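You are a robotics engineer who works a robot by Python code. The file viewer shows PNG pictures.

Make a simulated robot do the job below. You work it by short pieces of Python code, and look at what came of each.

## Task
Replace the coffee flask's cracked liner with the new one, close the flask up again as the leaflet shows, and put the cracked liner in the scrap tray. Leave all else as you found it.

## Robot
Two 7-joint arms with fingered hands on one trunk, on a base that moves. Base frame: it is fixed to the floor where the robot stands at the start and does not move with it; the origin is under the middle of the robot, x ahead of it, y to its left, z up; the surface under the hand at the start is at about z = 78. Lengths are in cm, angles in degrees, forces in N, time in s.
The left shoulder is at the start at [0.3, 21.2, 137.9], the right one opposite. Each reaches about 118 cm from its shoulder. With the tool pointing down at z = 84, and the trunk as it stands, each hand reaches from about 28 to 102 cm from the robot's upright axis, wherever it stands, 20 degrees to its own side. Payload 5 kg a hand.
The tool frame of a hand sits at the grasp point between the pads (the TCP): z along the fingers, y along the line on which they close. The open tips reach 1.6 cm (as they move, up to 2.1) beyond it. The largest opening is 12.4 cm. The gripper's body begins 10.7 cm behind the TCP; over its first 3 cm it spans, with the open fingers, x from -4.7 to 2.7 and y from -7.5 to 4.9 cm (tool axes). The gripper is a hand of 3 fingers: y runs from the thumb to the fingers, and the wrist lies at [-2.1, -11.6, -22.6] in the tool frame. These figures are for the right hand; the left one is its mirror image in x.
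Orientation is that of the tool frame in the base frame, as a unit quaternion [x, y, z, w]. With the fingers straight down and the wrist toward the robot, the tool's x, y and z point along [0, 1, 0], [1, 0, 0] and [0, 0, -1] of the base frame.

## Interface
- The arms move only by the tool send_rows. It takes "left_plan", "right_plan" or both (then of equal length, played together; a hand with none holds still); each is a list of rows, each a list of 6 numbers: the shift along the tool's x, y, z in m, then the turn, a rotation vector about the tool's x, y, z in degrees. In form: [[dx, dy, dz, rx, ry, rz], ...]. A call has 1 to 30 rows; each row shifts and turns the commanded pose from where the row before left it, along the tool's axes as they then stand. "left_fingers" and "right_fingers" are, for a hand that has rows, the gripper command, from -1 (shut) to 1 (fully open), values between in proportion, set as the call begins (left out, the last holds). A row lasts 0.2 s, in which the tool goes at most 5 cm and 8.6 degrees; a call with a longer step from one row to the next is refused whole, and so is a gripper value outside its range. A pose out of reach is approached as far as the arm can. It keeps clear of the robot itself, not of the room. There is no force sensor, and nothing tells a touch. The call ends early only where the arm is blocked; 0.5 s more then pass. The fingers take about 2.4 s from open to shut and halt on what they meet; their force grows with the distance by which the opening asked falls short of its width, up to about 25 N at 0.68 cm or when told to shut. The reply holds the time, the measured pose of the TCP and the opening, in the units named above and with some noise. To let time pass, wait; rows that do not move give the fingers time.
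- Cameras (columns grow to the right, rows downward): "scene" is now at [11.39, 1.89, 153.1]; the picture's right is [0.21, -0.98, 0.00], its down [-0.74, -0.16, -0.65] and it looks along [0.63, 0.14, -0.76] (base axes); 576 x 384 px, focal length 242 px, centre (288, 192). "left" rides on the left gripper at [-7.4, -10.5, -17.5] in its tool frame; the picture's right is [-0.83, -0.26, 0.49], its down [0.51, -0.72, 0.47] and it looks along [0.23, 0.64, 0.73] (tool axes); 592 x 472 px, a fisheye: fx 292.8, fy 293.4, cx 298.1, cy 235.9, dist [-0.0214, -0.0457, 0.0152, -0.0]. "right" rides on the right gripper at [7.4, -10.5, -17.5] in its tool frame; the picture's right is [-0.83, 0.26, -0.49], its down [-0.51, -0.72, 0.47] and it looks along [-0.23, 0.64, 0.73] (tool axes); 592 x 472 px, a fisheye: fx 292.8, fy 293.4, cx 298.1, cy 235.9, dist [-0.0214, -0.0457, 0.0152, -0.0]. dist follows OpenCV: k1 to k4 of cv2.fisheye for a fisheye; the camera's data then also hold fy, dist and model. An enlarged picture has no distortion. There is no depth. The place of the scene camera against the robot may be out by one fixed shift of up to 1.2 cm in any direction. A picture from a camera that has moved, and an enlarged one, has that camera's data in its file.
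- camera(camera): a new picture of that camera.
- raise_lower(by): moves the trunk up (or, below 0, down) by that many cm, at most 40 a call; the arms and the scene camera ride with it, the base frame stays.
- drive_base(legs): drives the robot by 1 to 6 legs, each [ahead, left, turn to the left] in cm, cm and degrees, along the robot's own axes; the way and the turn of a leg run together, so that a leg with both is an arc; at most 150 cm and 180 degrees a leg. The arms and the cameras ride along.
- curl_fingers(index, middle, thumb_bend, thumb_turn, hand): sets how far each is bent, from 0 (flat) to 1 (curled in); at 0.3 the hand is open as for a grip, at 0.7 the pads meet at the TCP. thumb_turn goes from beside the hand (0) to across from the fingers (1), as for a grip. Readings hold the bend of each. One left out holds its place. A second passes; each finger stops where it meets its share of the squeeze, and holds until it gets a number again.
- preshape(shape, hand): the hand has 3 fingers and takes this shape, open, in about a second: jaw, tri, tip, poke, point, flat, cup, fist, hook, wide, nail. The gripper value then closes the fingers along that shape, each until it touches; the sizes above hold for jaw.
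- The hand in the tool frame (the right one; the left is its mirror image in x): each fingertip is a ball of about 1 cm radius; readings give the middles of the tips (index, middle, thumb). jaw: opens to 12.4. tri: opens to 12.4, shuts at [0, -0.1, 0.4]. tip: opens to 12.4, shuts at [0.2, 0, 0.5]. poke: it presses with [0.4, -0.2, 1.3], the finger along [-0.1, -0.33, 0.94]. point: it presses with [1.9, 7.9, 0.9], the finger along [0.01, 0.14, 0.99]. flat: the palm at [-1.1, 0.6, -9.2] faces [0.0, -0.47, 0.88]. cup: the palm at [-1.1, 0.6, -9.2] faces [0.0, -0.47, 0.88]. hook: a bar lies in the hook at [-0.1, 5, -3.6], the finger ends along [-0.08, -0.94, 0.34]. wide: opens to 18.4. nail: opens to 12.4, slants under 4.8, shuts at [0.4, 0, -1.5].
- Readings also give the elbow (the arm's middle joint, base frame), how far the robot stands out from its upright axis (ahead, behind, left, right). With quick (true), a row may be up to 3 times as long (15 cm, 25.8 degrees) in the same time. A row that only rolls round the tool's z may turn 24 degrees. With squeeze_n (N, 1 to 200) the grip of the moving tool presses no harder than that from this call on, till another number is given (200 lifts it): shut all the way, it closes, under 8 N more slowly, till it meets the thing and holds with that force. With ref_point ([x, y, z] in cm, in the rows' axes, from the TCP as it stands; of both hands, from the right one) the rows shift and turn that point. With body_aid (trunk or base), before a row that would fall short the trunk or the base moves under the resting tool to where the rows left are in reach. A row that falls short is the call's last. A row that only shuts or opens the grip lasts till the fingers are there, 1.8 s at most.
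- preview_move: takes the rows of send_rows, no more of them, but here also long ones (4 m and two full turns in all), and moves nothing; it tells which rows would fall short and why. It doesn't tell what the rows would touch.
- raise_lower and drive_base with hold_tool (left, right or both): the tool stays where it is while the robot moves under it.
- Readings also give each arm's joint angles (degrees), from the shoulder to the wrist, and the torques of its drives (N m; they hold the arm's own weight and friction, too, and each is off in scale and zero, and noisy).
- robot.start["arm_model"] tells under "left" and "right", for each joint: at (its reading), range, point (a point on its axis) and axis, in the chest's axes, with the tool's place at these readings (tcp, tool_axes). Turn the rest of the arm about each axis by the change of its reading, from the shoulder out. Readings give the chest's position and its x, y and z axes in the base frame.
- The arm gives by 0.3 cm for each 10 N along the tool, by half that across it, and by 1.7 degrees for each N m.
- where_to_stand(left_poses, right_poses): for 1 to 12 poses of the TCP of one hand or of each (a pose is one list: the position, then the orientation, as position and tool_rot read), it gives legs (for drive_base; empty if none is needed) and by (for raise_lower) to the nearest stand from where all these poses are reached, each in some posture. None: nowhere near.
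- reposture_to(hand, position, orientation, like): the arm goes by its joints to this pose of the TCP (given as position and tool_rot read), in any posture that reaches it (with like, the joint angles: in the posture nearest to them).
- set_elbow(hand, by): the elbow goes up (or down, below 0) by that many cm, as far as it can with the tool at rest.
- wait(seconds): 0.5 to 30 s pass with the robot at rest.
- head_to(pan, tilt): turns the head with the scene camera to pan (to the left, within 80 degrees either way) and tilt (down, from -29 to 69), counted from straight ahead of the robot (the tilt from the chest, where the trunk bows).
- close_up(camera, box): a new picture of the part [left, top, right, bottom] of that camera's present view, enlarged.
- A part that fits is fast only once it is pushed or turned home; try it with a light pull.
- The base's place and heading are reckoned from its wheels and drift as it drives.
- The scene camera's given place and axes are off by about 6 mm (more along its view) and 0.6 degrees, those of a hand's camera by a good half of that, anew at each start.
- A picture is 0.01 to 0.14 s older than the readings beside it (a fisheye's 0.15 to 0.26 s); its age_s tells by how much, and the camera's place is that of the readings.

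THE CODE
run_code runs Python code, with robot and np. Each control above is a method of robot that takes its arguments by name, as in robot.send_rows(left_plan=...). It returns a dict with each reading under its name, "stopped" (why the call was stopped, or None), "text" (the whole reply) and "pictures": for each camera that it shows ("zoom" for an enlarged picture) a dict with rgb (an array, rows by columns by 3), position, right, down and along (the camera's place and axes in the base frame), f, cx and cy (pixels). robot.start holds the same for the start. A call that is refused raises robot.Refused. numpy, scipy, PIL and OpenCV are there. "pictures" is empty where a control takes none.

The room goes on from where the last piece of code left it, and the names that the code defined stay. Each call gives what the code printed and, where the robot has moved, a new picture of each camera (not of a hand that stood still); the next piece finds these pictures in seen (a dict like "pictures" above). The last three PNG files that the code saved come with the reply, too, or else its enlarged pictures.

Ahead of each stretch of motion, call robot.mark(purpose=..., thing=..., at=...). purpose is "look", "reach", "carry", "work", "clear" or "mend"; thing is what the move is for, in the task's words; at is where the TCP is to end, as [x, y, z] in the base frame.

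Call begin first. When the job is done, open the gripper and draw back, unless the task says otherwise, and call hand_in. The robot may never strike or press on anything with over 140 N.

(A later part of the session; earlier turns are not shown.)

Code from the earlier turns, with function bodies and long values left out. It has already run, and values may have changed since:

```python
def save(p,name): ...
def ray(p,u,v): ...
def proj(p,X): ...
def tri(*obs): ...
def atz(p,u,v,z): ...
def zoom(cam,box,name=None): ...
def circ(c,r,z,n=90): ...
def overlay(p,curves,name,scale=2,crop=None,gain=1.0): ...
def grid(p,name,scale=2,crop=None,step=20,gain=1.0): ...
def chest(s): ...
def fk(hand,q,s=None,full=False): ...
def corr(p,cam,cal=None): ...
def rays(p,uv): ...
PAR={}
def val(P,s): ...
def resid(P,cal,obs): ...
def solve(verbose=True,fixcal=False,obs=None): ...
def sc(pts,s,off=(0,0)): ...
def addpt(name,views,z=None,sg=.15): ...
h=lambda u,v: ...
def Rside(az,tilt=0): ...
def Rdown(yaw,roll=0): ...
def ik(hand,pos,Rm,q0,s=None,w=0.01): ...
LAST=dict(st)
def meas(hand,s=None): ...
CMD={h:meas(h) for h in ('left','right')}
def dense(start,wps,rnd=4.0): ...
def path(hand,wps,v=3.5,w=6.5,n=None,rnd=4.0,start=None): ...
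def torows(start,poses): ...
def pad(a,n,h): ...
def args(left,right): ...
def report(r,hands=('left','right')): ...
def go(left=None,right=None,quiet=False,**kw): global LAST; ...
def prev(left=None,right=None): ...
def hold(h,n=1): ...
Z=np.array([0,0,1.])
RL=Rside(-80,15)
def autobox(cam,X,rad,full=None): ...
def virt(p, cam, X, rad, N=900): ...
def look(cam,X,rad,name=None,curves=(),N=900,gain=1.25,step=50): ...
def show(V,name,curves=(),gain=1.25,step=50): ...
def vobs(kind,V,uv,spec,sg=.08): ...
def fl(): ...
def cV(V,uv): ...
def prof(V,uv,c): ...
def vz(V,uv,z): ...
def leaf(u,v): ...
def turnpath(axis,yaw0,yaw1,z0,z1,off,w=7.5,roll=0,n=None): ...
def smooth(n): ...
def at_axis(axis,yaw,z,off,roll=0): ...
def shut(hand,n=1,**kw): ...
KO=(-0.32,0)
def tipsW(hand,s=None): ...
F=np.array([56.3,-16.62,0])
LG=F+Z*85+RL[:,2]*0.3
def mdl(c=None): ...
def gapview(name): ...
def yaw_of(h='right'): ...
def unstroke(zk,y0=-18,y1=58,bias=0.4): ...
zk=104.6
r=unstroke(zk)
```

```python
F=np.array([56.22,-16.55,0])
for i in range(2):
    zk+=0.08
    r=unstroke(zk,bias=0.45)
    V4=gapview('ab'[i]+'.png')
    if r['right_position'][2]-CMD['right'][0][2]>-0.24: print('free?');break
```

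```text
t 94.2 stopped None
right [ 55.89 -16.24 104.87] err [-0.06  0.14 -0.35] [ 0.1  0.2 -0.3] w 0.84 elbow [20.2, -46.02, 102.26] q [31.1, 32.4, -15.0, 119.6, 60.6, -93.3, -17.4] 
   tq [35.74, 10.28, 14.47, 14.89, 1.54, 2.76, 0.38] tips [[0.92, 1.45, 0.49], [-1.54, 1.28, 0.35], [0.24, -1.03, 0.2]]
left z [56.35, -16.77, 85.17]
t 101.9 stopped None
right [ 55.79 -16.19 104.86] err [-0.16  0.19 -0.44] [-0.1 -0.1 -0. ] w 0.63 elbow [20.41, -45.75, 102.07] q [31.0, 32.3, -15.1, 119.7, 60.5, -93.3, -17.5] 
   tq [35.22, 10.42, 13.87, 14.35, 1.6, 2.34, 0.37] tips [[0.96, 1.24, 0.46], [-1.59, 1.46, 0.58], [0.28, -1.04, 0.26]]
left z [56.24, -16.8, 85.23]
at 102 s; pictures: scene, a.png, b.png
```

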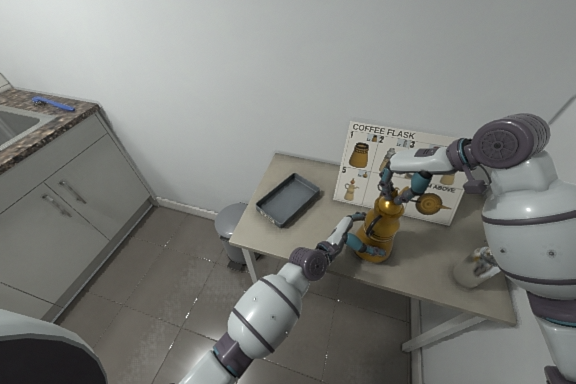

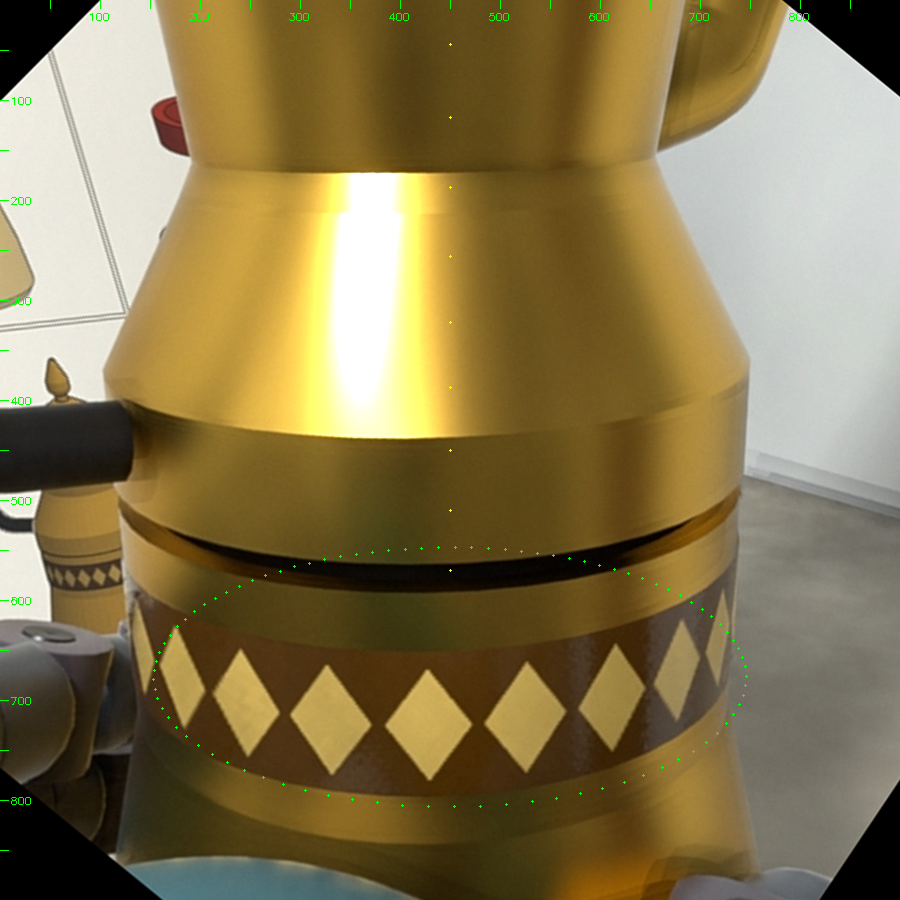

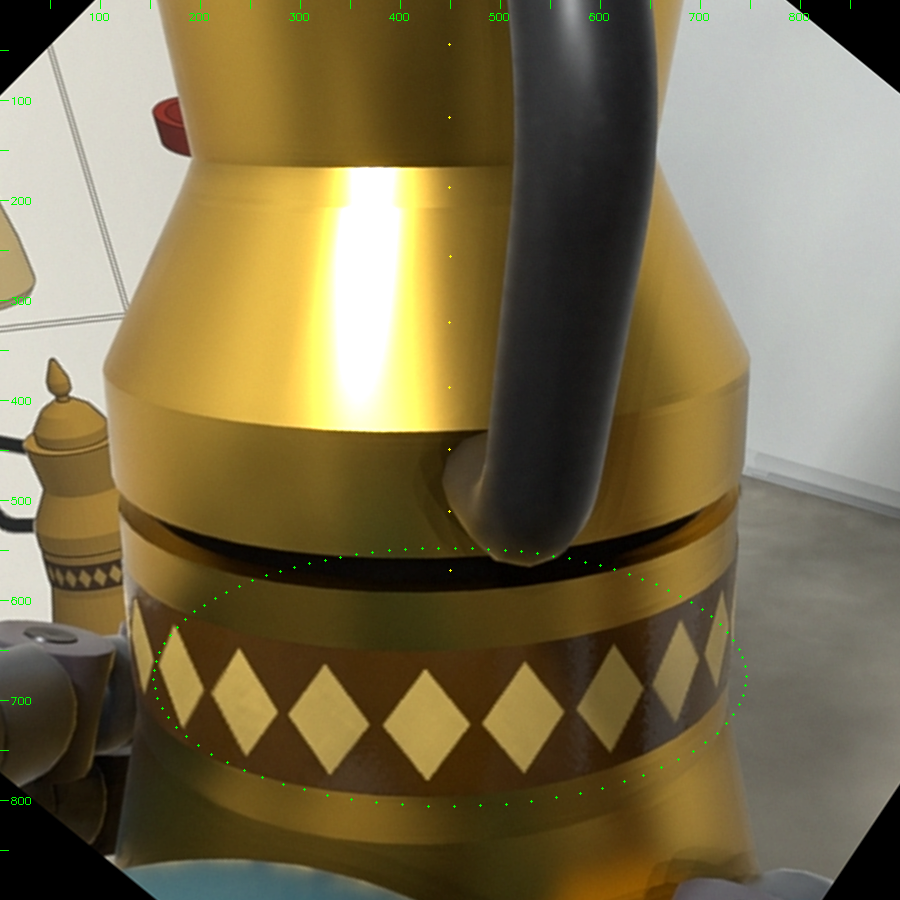

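```python
def unstroke(zk,y0=-18,y1=58,bias=0.45):
    ya=yaw_of()
    robot.mark(purpose='work',thing='upper part of the coffee flask',at=[float(x) for x in at_axis(F,y1,zk+bias,KO)[0]])
    go(None,[at_axis(F,ya,zk,KO)]*2+turnpath(F,ya,y0,zk,zk,KO,w=8.3),right_fingers=-0.5,quiet=True)
    go(None,hold('right',1),right_fingers=-1,quiet=True)
    p=turnpath(F,y0,y1,zk+.05,zk+.12,KO,w=8.3)
    for i,d in ((-3,.3),(-2,.7),(-1,1)): p[i]=(p[i][0]+Z*bias*d,p[i][1])
    r=go(None,p)
    print('left z',r['left_position'])
    return r
F=np.array([56.12,-16.62,0])
for i in range(2):
    zk+=0.05
    r=unstroke(zk)
    V4=gapview('ab'[i]+'.png')
    if r['right_position'][2]-CMD['right'][0][2]>-0.24: print('free?');break
```

```text
t 109.3 stopped None
right [ 55.64 -16.24 104.84] err [-0.21  0.21 -0.54] [-0.  -0.1  0.2] w 0.7 elbow [20.37, -46.56, 102.63] q [31.4, 33.2, -15.6, 120.0, 61.3, -92.6, -17.3] 
   tq [34.5, 10.79, 13.05, 14.5, 2.16, 2.21, 0.41] tips [[0.91, 1.59, 0.6], [-1.57, 1.23, 0.4], [0.19, -1.08, 0.34]]
left z [56.26, -16.64, 85.21]
t 116.8 stopped None
right [ 55.57 -16.23 104.91] err [-0.28  0.22 -0.52] [-0.2 -0.2 -0. ] w 0.74 elbow [20.39, -47.06, 102.9] q [31.5, 33.7, -16.1, 120.0, 61.2, -92.1, -16.9] 
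   tq [35.47, 10.77, 14.34, 14.37, 1.82, 2.37, 0.45] tips [[1.0, 1.24, 0.42], [-1.63, 1.48, 0.44], [0.23, -1.08, 0.3]]
left z [56.32, -16.66, 85.13]
at 117 s; pictures: scene, a.png, b.png
```

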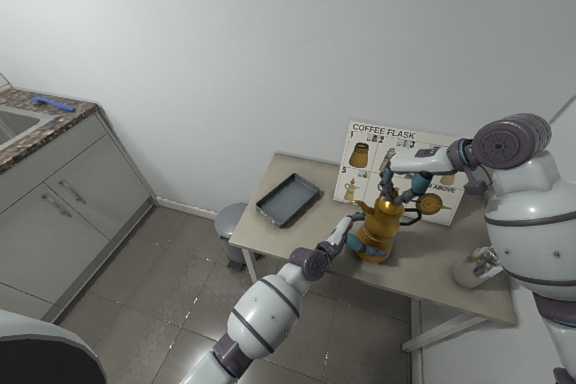

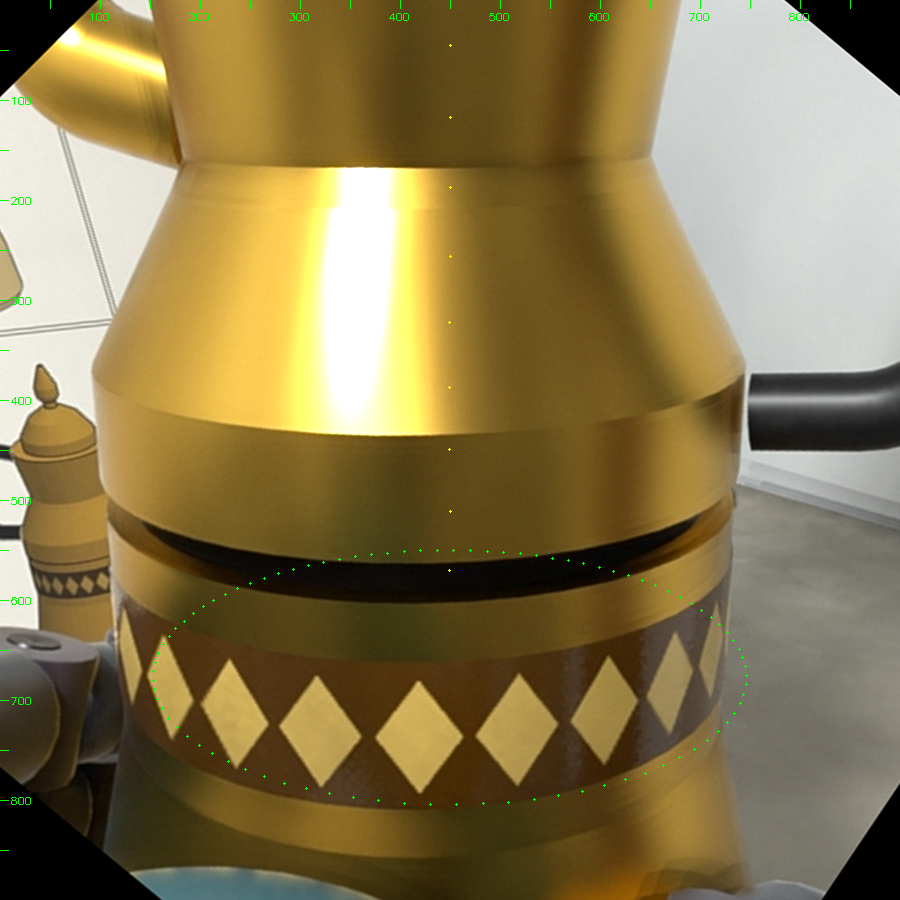

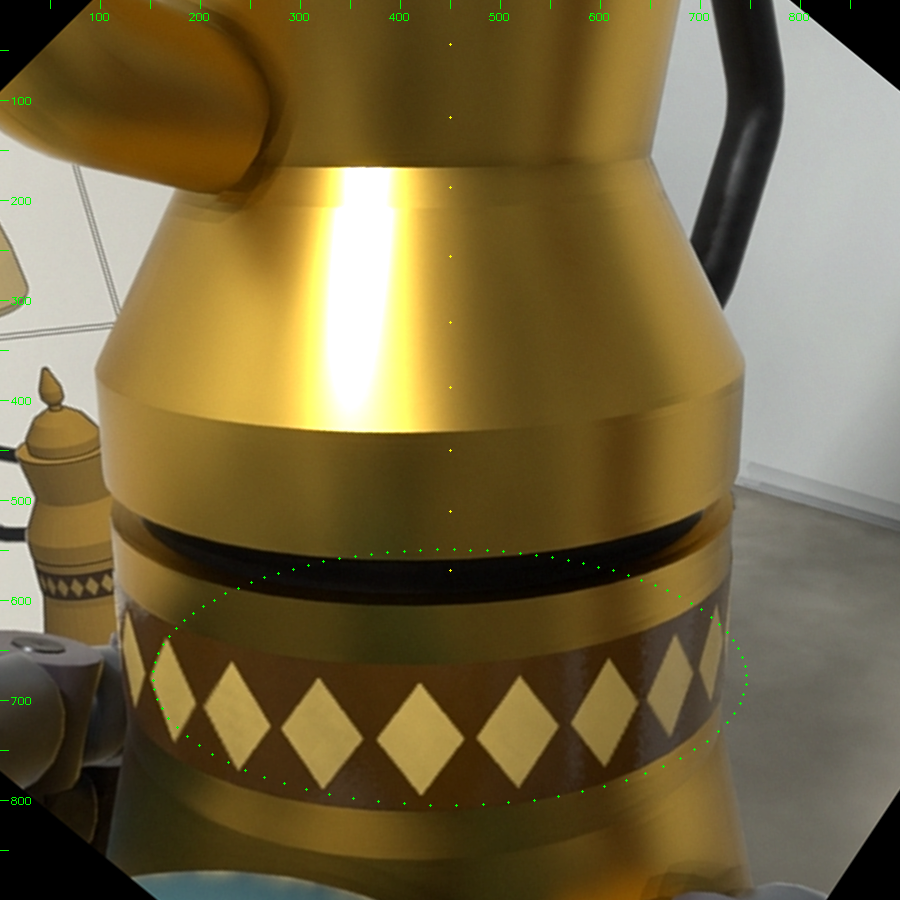

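```python
robot.mark(purpose='work',thing='upper part of the coffee flask',at=[float(x) for x in CMD['right'][0]])
print(LAST['stands out'])
F=np.array([56.05,-16.5,0])
r=robot.set_elbow(hand='right',by=-2.5);LAST=r;report(r,['right']);print(r['stands out'])
zk+=0.05
r=unstroke(zk,y0=-15,y1=55);print(r['stands out'])
V4=gapview('a.png')
```

```text
[64.7, 26.0, 31.7, 56.0]
t 117.5 stopped None
right [ 55.63 -16.07 105.04] err [-0.22  0.38 -0.39] [ 0.1 -0.1 -0.2] w 0.72 elbow [20.34, -43.11, 100.16] q [29.9, 28.1, -11.4, 120.2, 58.0, -97.4, -19.7] 
   tq [36.15, 10.42, 12.42, 15.79, 1.74, 2.4, 0.42] tips [[1.0, 1.24, 0.42], [-1.52, 1.56, 0.52], [0.11, -1.11, 0.36]]
[64.7, 26.0, 31.7, 51.8]
t 125.1 stopped None
right [ 55.64 -15.92 105.16] err [-0.15  0.4  -0.32] [-0.   0.3 -0. ] w 0.92 elbow [20.29, -42.66, 100.11] q [29.6, 27.6, -11.5, 120.8, 56.0, -97.5, -17.1] 
   tq [34.48, 8.26, 10.9, 14.55, 1.71, 2.59, 0.34] tips [[0.75, 1.38, 0.36], [-1.74, 1.81, 0.43], [0.13, -0.84, 0.29]]
left z [56.38, -16.61, 85.19]
[64.8, 26.0, 31.7, 51.3]
at 125 s; pictures: scene, right, a.png
```

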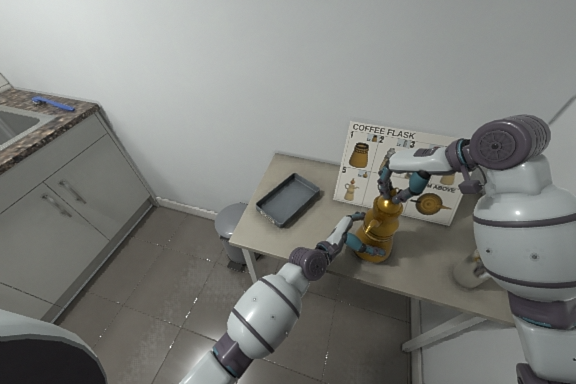

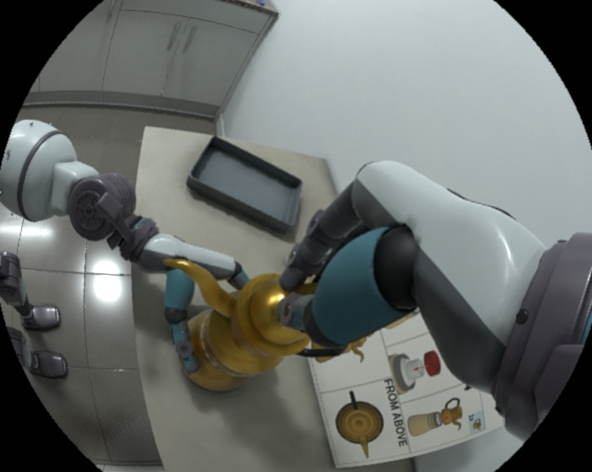

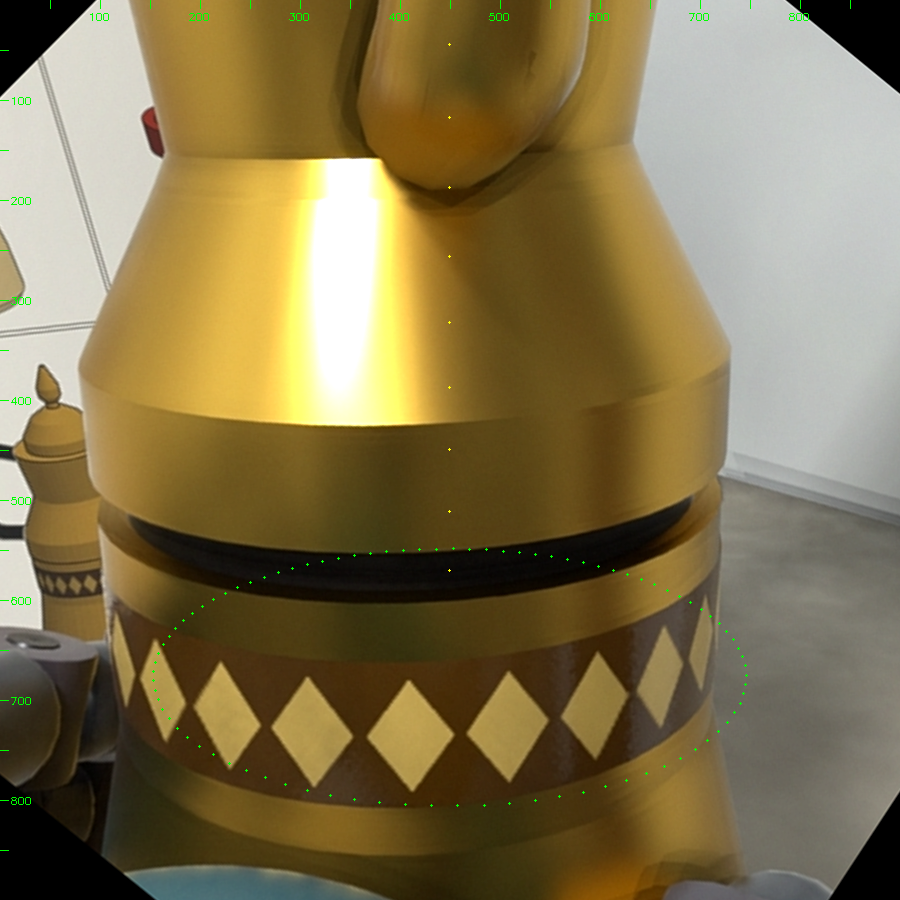

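```python
zk+=0.06
F=np.array([56.25,-16.0,0])
robot.mark(purpose='work',thing='upper part of the coffee flask',at=[float(x) for x in at_axis(F,-15,zk,KO)[0]])
r=go(None,[at_axis(F,55,zk,KO)]*2+turnpath(F,55,-15,zk,zk,KO,w=8.3),right_fingers=-0.35)
report(r,['left'])
Va=look('left',F+Z*96,13,'a.png',mdl())
V2=look('right',F+Z*94,13,'b.png',mdl())
```

```text
t 128.0 stopped None
right [ 56.08 -15.35 105.06] err [-0.25  0.34  0.09] [ 0.4  0.  -0.3] w 4.22 elbow [19.95, -33.51, 95.9] q [27.5, 16.0, -19.5, 129.8, 1.3, -113.2, 36.0] 
   tq [26.64, 3.67, 6.28, 11.9, -0.75, 1.26, 0.08] tips [[0.93, 3.05, 0.57], [-1.6, 2.98, 0.35], [0.07, -3.13, 0.36]]
t 128.0 stopped None
left [ 56.27 -16.89  85.  ] err [-0.08  0.02  0.08] [ 0.   0.1 -0.1] w 10.03 elbow [1.85, 23.98, 90.33] q [4.9, 5.4, -28.0, 97.5, 45.3, -20.3, 38.5] 
   tq [12.63, -10.98, -1.21, 16.58, -0.45, 0.51, -0.18] tips [[-0.88, 5.88, 0.52], [1.54, 6.53, 0.47], [0.02, -5.87, 0.29]]
at 128 s; pictures: scene, right, a.png, b.png
```

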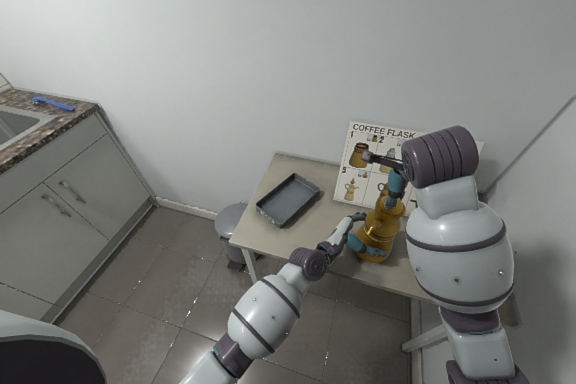

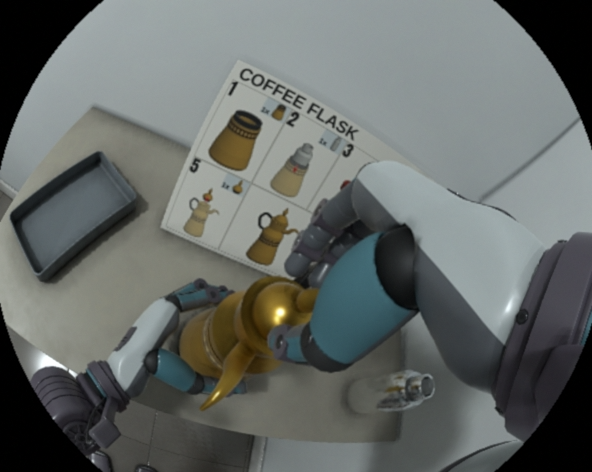

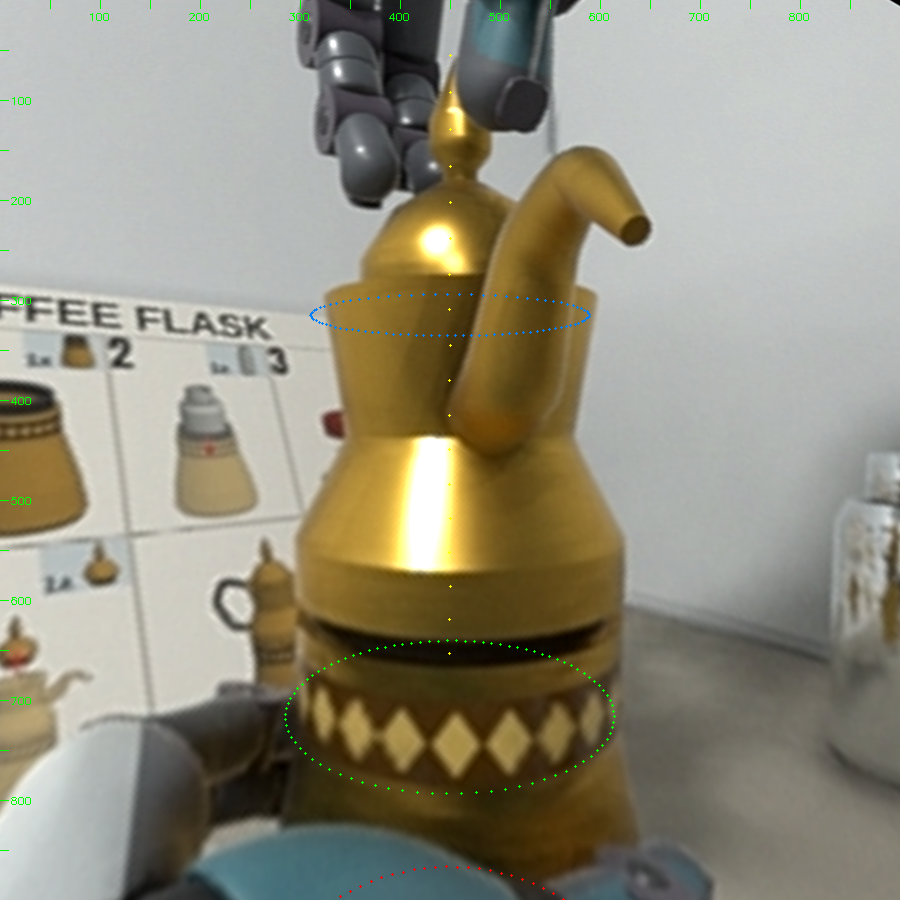

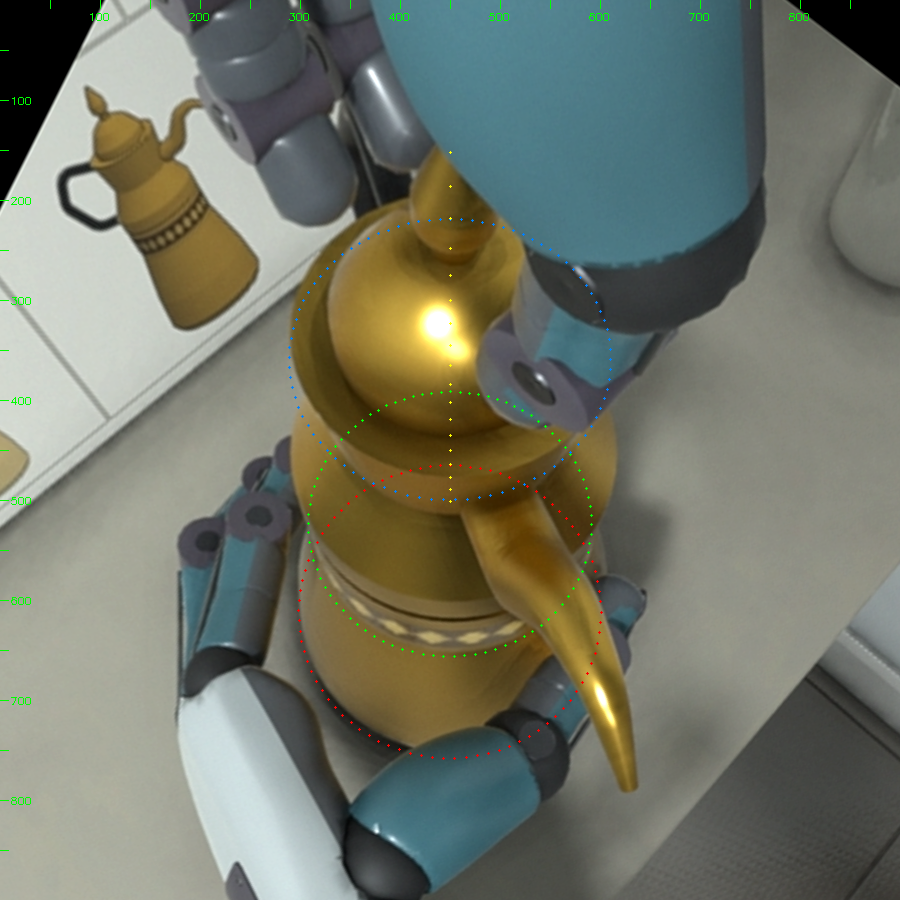

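```python
def sync(h,rot=False,k=1.0):
    p,M=meas(h);CMD[h]=(CMD[h][0]+k*(p-CMD[h][0]),M if rot else CMD[h][1])
sync('right',k=0.85)
F=np.array([56.15,-16.35,0]);zk=104.95
robot.mark(purpose='work',thing='upper part of the coffee flask',at=[float(x) for x in at_axis(F,58,zk+.55,KO)[0]])
r=go(None,[at_axis(F,-15,zk,KO)],quiet=True)
r=go(None,hold('right',1),right_fingers=-1)
p=turnpath(F,-15,58,zk+.05,zk+.12,KO,w=8.3)
for i,d in ((-3,.3),(-2,.7),(-1,1)): p[i]=(p[i][0]+Z*.45*d,p[i][1])
r=go(None,p);print(r['stands out'],r['left_position'])
V4=gapview('a.png')
if r['right_position'][2]-CMD['right'][0][2]<-0.24:
    zk+=0.07
    r=unstroke(zk,y0=-15,y1=58);print(r['stands out'])
    V4=gapview('b.png')
```

```text
t 130.9 stopped None
right [ 56.12 -15.87 104.91] err [-0.11  0.17 -0.04] [ 0.  -0.3 -0.1] w 0.81 elbow [19.64, -33.41, 95.9] q [27.2, 16.4, -19.1, 129.7, 1.5, -112.7, 35.6] 
   tq [26.79, 4.01, 5.72, 12.13, -0.4, 1.05, 0.22] tips [[0.75, 1.23, 0.37], [-1.56, 1.54, 0.5], [0.06, -1.3, 0.27]]
t 133.5 stopped None
right [ 55.82 -16.04 105.18] err [-0.06  0.14 -0.34] [ 0.  -0.3 -0. ] w 0.78 elbow [20.55, -43.48, 100.35] q [30.2, 28.5, -11.9, 119.9, 58.4, -96.8, -19.7] 
   tq [35.19, 9.7, 12.24, 14.89, 1.61, 2.49, 0.33] tips [[0.94, 1.1, 0.32], [-1.5, 1.39, 0.47], [0.22, -1.33, 0.34]]
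[64.8, 26.0, 31.7, 52.1] [56.22, -16.73, 85.22]
t 140.4 stopped None
right [ 55.78 -16.03 105.26] err [-0.1   0.15 -0.33] [ 0.2 -0.3 -0. ] w 0.2 elbow [20.24, -43.53, 100.58] q [30.2, 28.6, -11.9, 119.9, 58.6, -96.8, -19.5] 
   tq [35.95, 9.42, 12.64, 15.12, 1.66, 2.44, 0.34] tips [[0.83, 0.81, 0.49], [-1.64, 1.31, 0.63], [0.09, -1.27, 0.35]]
left z [56.33, -16.66, 85.11]
[64.7, 26.0, 31.7, 52.2]
at 140 s; pictures: scene, right, a.png, b.png
```

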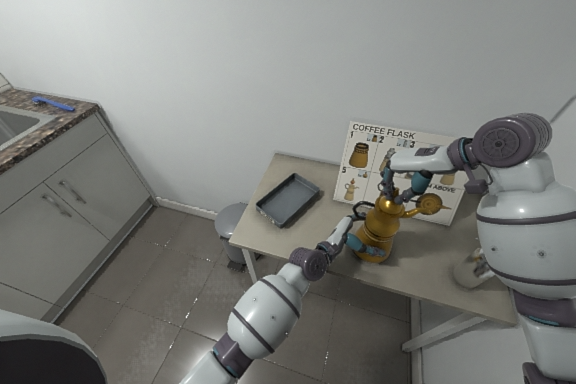

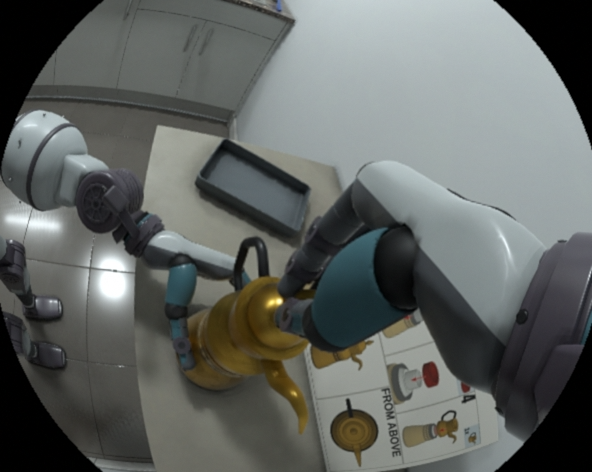

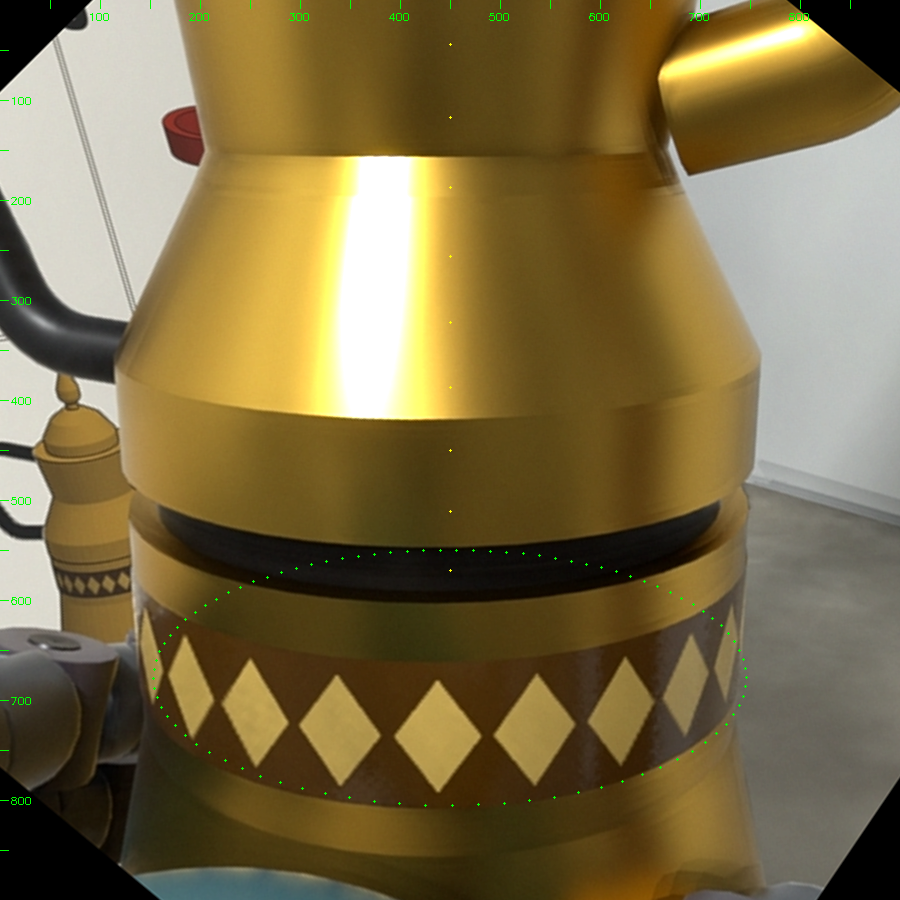

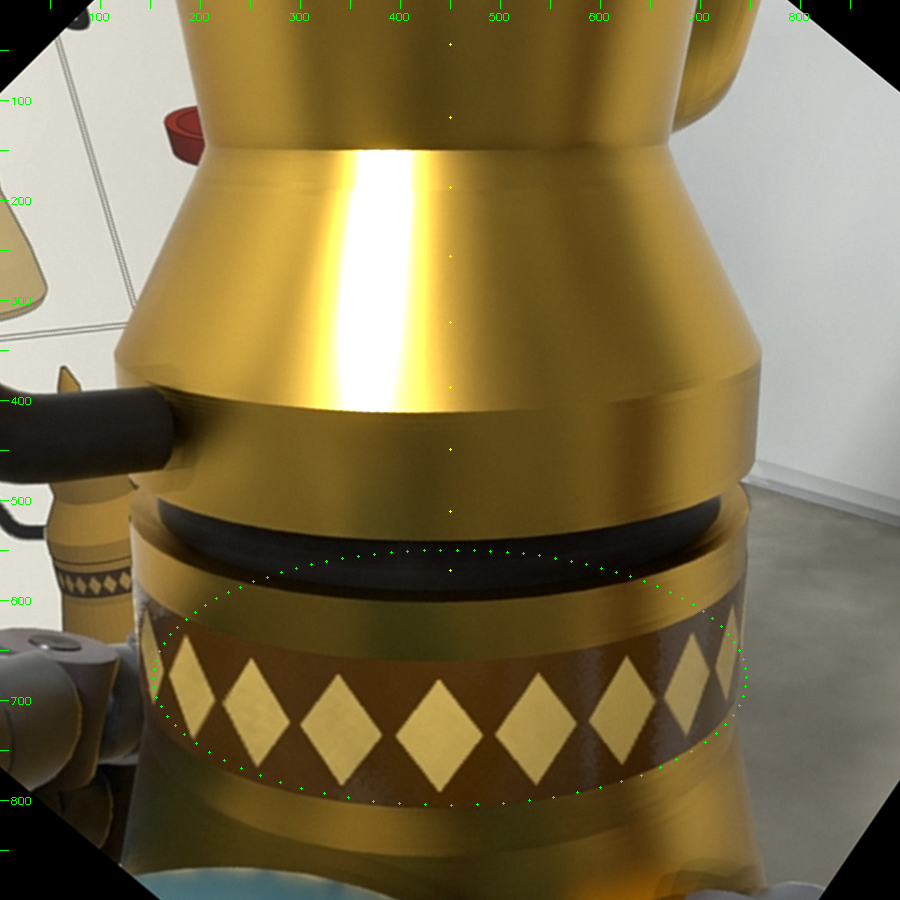

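```python
zk+=0.07
r=unstroke(zk,y0=-15,y1=58);print(r['stands out'])
V4=gapview('a.png')
```

```text
t 147.9 stopped None
right [ 55.82 -15.94 105.19] err [-0.06  0.24 -0.47] [ 0.2 -0.3 -0.2] w 0.52 elbow [20.51, -44.01, 100.91] q [30.5, 29.2, -12.5, 120.0, 58.7, -96.3, -18.9] 
   tq [35.61, 9.56, 13.08, 14.89, 1.43, 2.5, 0.33] tips [[0.91, 0.81, 0.42], [-1.66, 1.35, 0.5], [0.19, -1.17, 0.31]]
left z [56.34, -16.56, 85.15]
[64.8, 26.0, 31.7, 52.7]
at 148 s; pictures: scene, right, a.png
```

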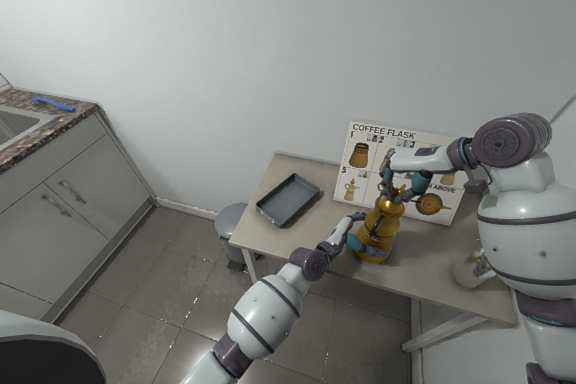

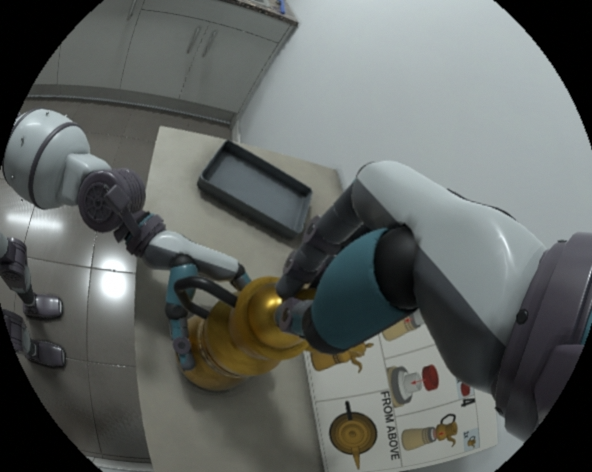

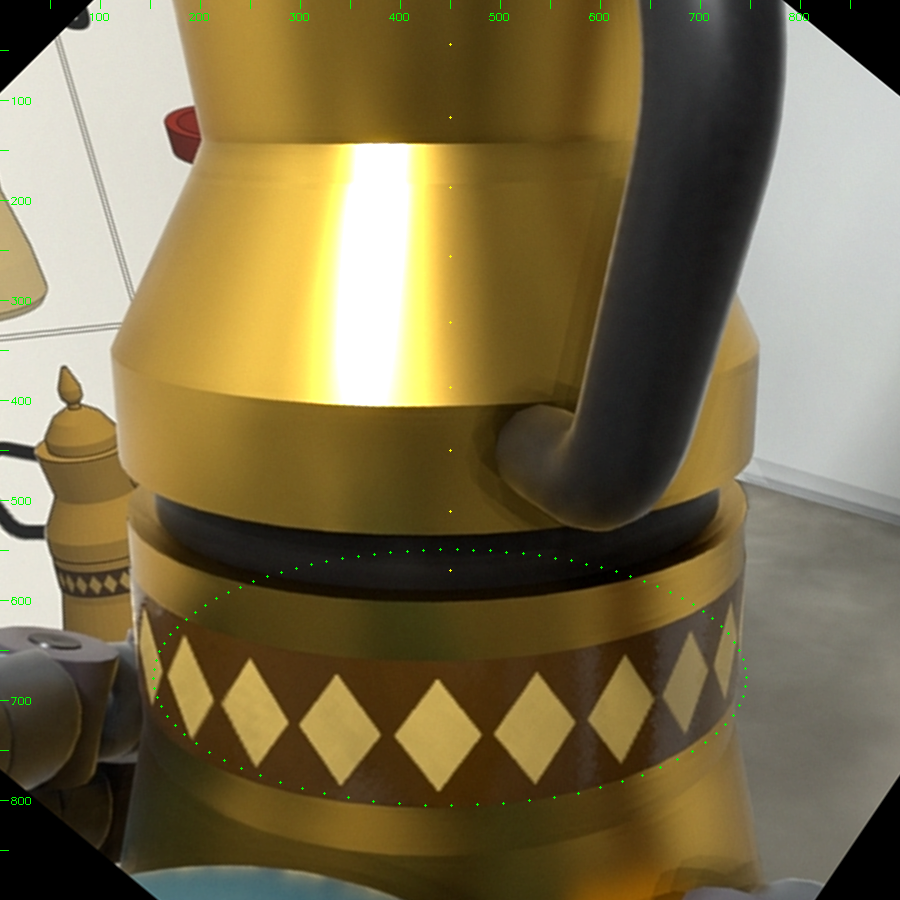

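```python
F=np.array([56.15,-16.3,0])
for i in range(3):
    zk+=0.06
    r=unstroke(zk,y0=-15,y1=58);print(r['stands out'])
    V4=gapview('abc'[i]+'.png')
    if r['right_position'][2]-CMD['right'][0][2]>-0.24: print('free?');break
    if r['stands out'][3]>54.5: break
```

```text
t 155.3 stopped None
right [ 55.65 -15.83 105.23] err [-0.23  0.3  -0.49] [ 0.1  0.2 -0.3] w 0.54 elbow [20.5, -43.82, 100.94] q [30.8, 29.1, -12.7, 119.9, 58.9, -96.6, -18.5] 
   tq [36.01, 10.01, 12.34, 14.95, 1.45, 2.8, 0.28] tips [[0.82, 0.54, 0.25], [-1.71, 1.72, 0.45], [0.1, -0.93, 0.37]]
left z [56.39, -16.65, 85.18]
[64.8, 26.0, 31.7, 52.6]
t 163.4 stopped None
right [ 55.74 -15.94 105.35] err [-0.14  0.19 -0.43] [ 0.1  0.1 -0.4] w 0.68 elbow [20.82, -44.19, 101.02] q [31.0, 29.6, -13.0, 120.1, 59.2, -96.2, -18.0] 
   tq [35.36, 9.08, 12.34, 13.95, 1.43, 2.75, 0.27] tips [[0.83, 0.27, 0.07], [-1.62, 1.96, 0.57], [0.24, -0.82, 0.18]]
left z [56.32, -16.63, 85.32]
[64.8, 26.0, 31.7, 53.0]
t 171.0 stopped None
right [ 55.64 -15.82 105.49] err [-0.24  0.31 -0.35] [-0.1  0.  -0. ] w 0.35 elbow [20.7, -44.56, 101.43] q [31.3, 30.3, -13.7, 120.1, 59.7, -95.8, -17.9] 
   tq [36.19, 9.33, 12.67, 14.07, 1.31, 2.84, 0.27] tips [[0.82, 0.34, 0.37], [-1.69, 1.91, 0.44], [0.13, -0.77, 0.32]]
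left z [56.33, -16.66, 85.26]
[64.8, 26.0, 31.7, 53.5]
at 171 s; pictures: scene, a.png, b.png, c.png
```

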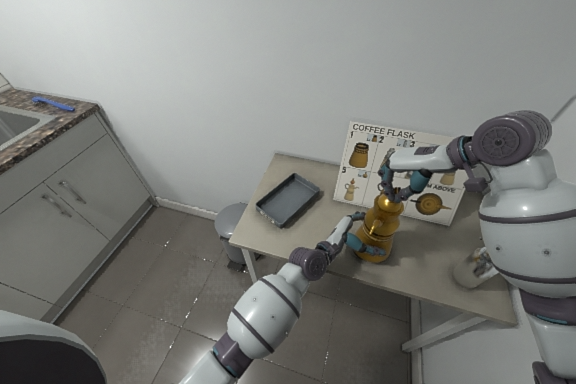

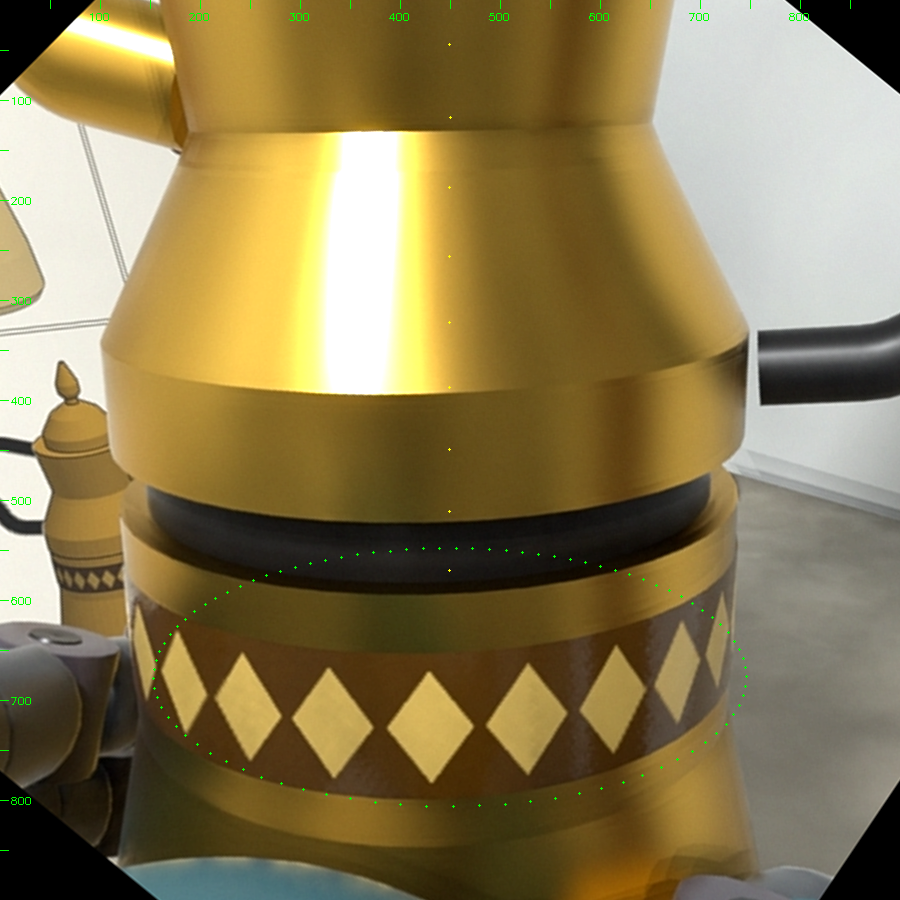

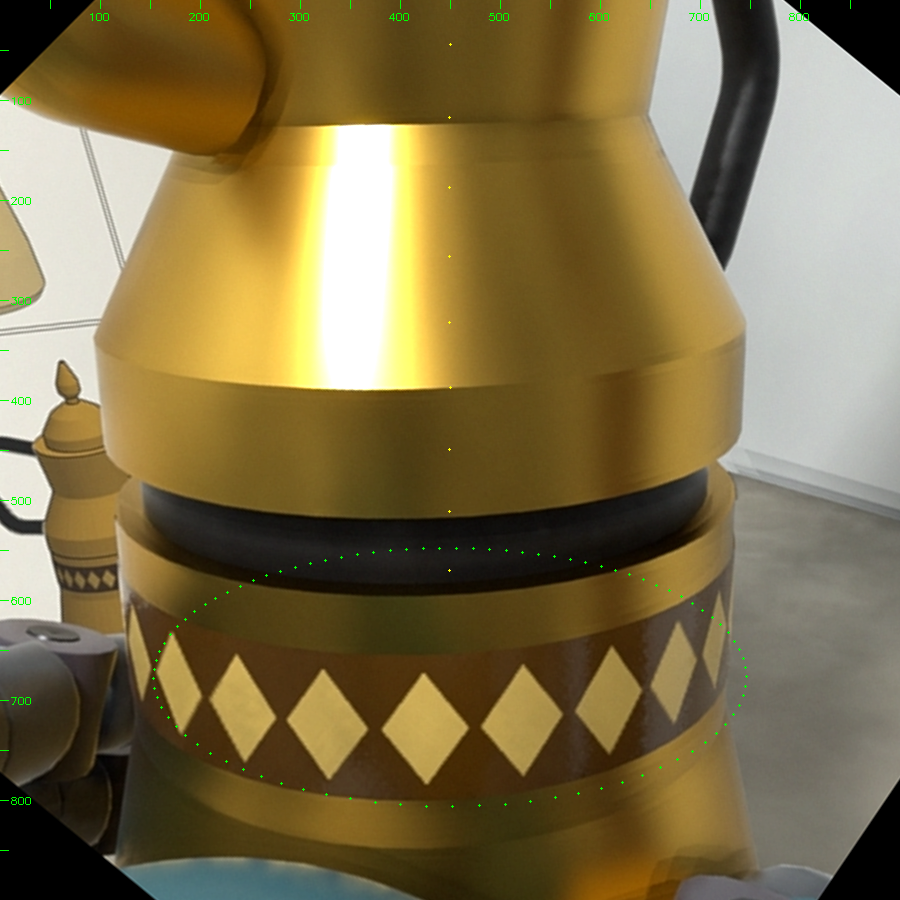

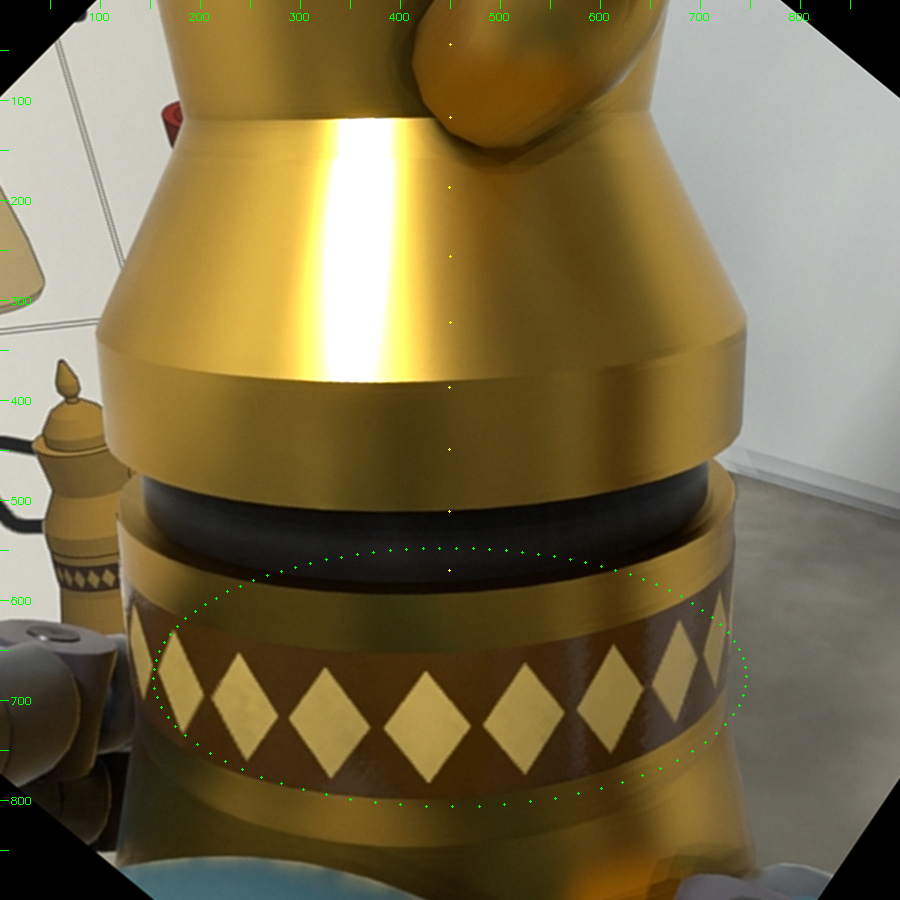

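```python
zk+=0.06
robot.mark(purpose='work',thing='upper part of the coffee flask',at=[float(x) for x in at_axis(F,-15,zk,KO)[0]])
r=go(None,[at_axis(F,58,zk,KO)]*2+turnpath(F,58,-15,zk,zk,KO,w=8.3),right_fingers=-0.35)
report(r,['left'])
def mdl2(c,dz): return [circ(c,PAR['frb'],PAR['zt']+.3),circ(c,PAR['frband'],PAR['fzb']),circ(c,PAR['frr'],PAR['fzr']+dz),np.array([[c[0],c[1],z] for z in range(90,109)])]
Va=look('left',F+Z*102,8,'a.png',mdl2(F,1))
V2=look('right',F+Z*99,9,'b.png',mdl2(F,1))
```

```text
t 174.0 stopped None
right [ 56.13 -15.5  105.4 ] err [-0.1   0.49  0.07] [ 0.1 -0.1  0. ] w 3.98 elbow [20.49, -34.9, 96.64] q [28.5, 18.2, -20.8, 130.0, 3.4, -113.4, 38.3] 
   tq [27.55, 5.29, 6.89, 11.35, -0.83, 1.11, 0.13] tips [[0.91, 3.01, 0.47], [-1.62, 3.0, 0.54], [-0.05, -3.2, 0.39]]
t 174.0 stopped None
left [ 56.19 -16.61  85.12] err [-0.16  0.3   0.2 ] [-0.1  0.  -0.1] w 9.92 elbow [2.08, 24.26, 89.94] q [5.0, 5.5, -28.1, 97.4, 45.5, -20.1, 38.4] 
   tq [11.15, -10.48, -1.51, 15.97, -0.58, 0.04, -0.18] tips [[-0.88, 5.88, 0.52], [1.54, 6.53, 0.47], [0.09, -5.67, 0.37]]
at 174 s; pictures: scene, right, a.png, b.png
```

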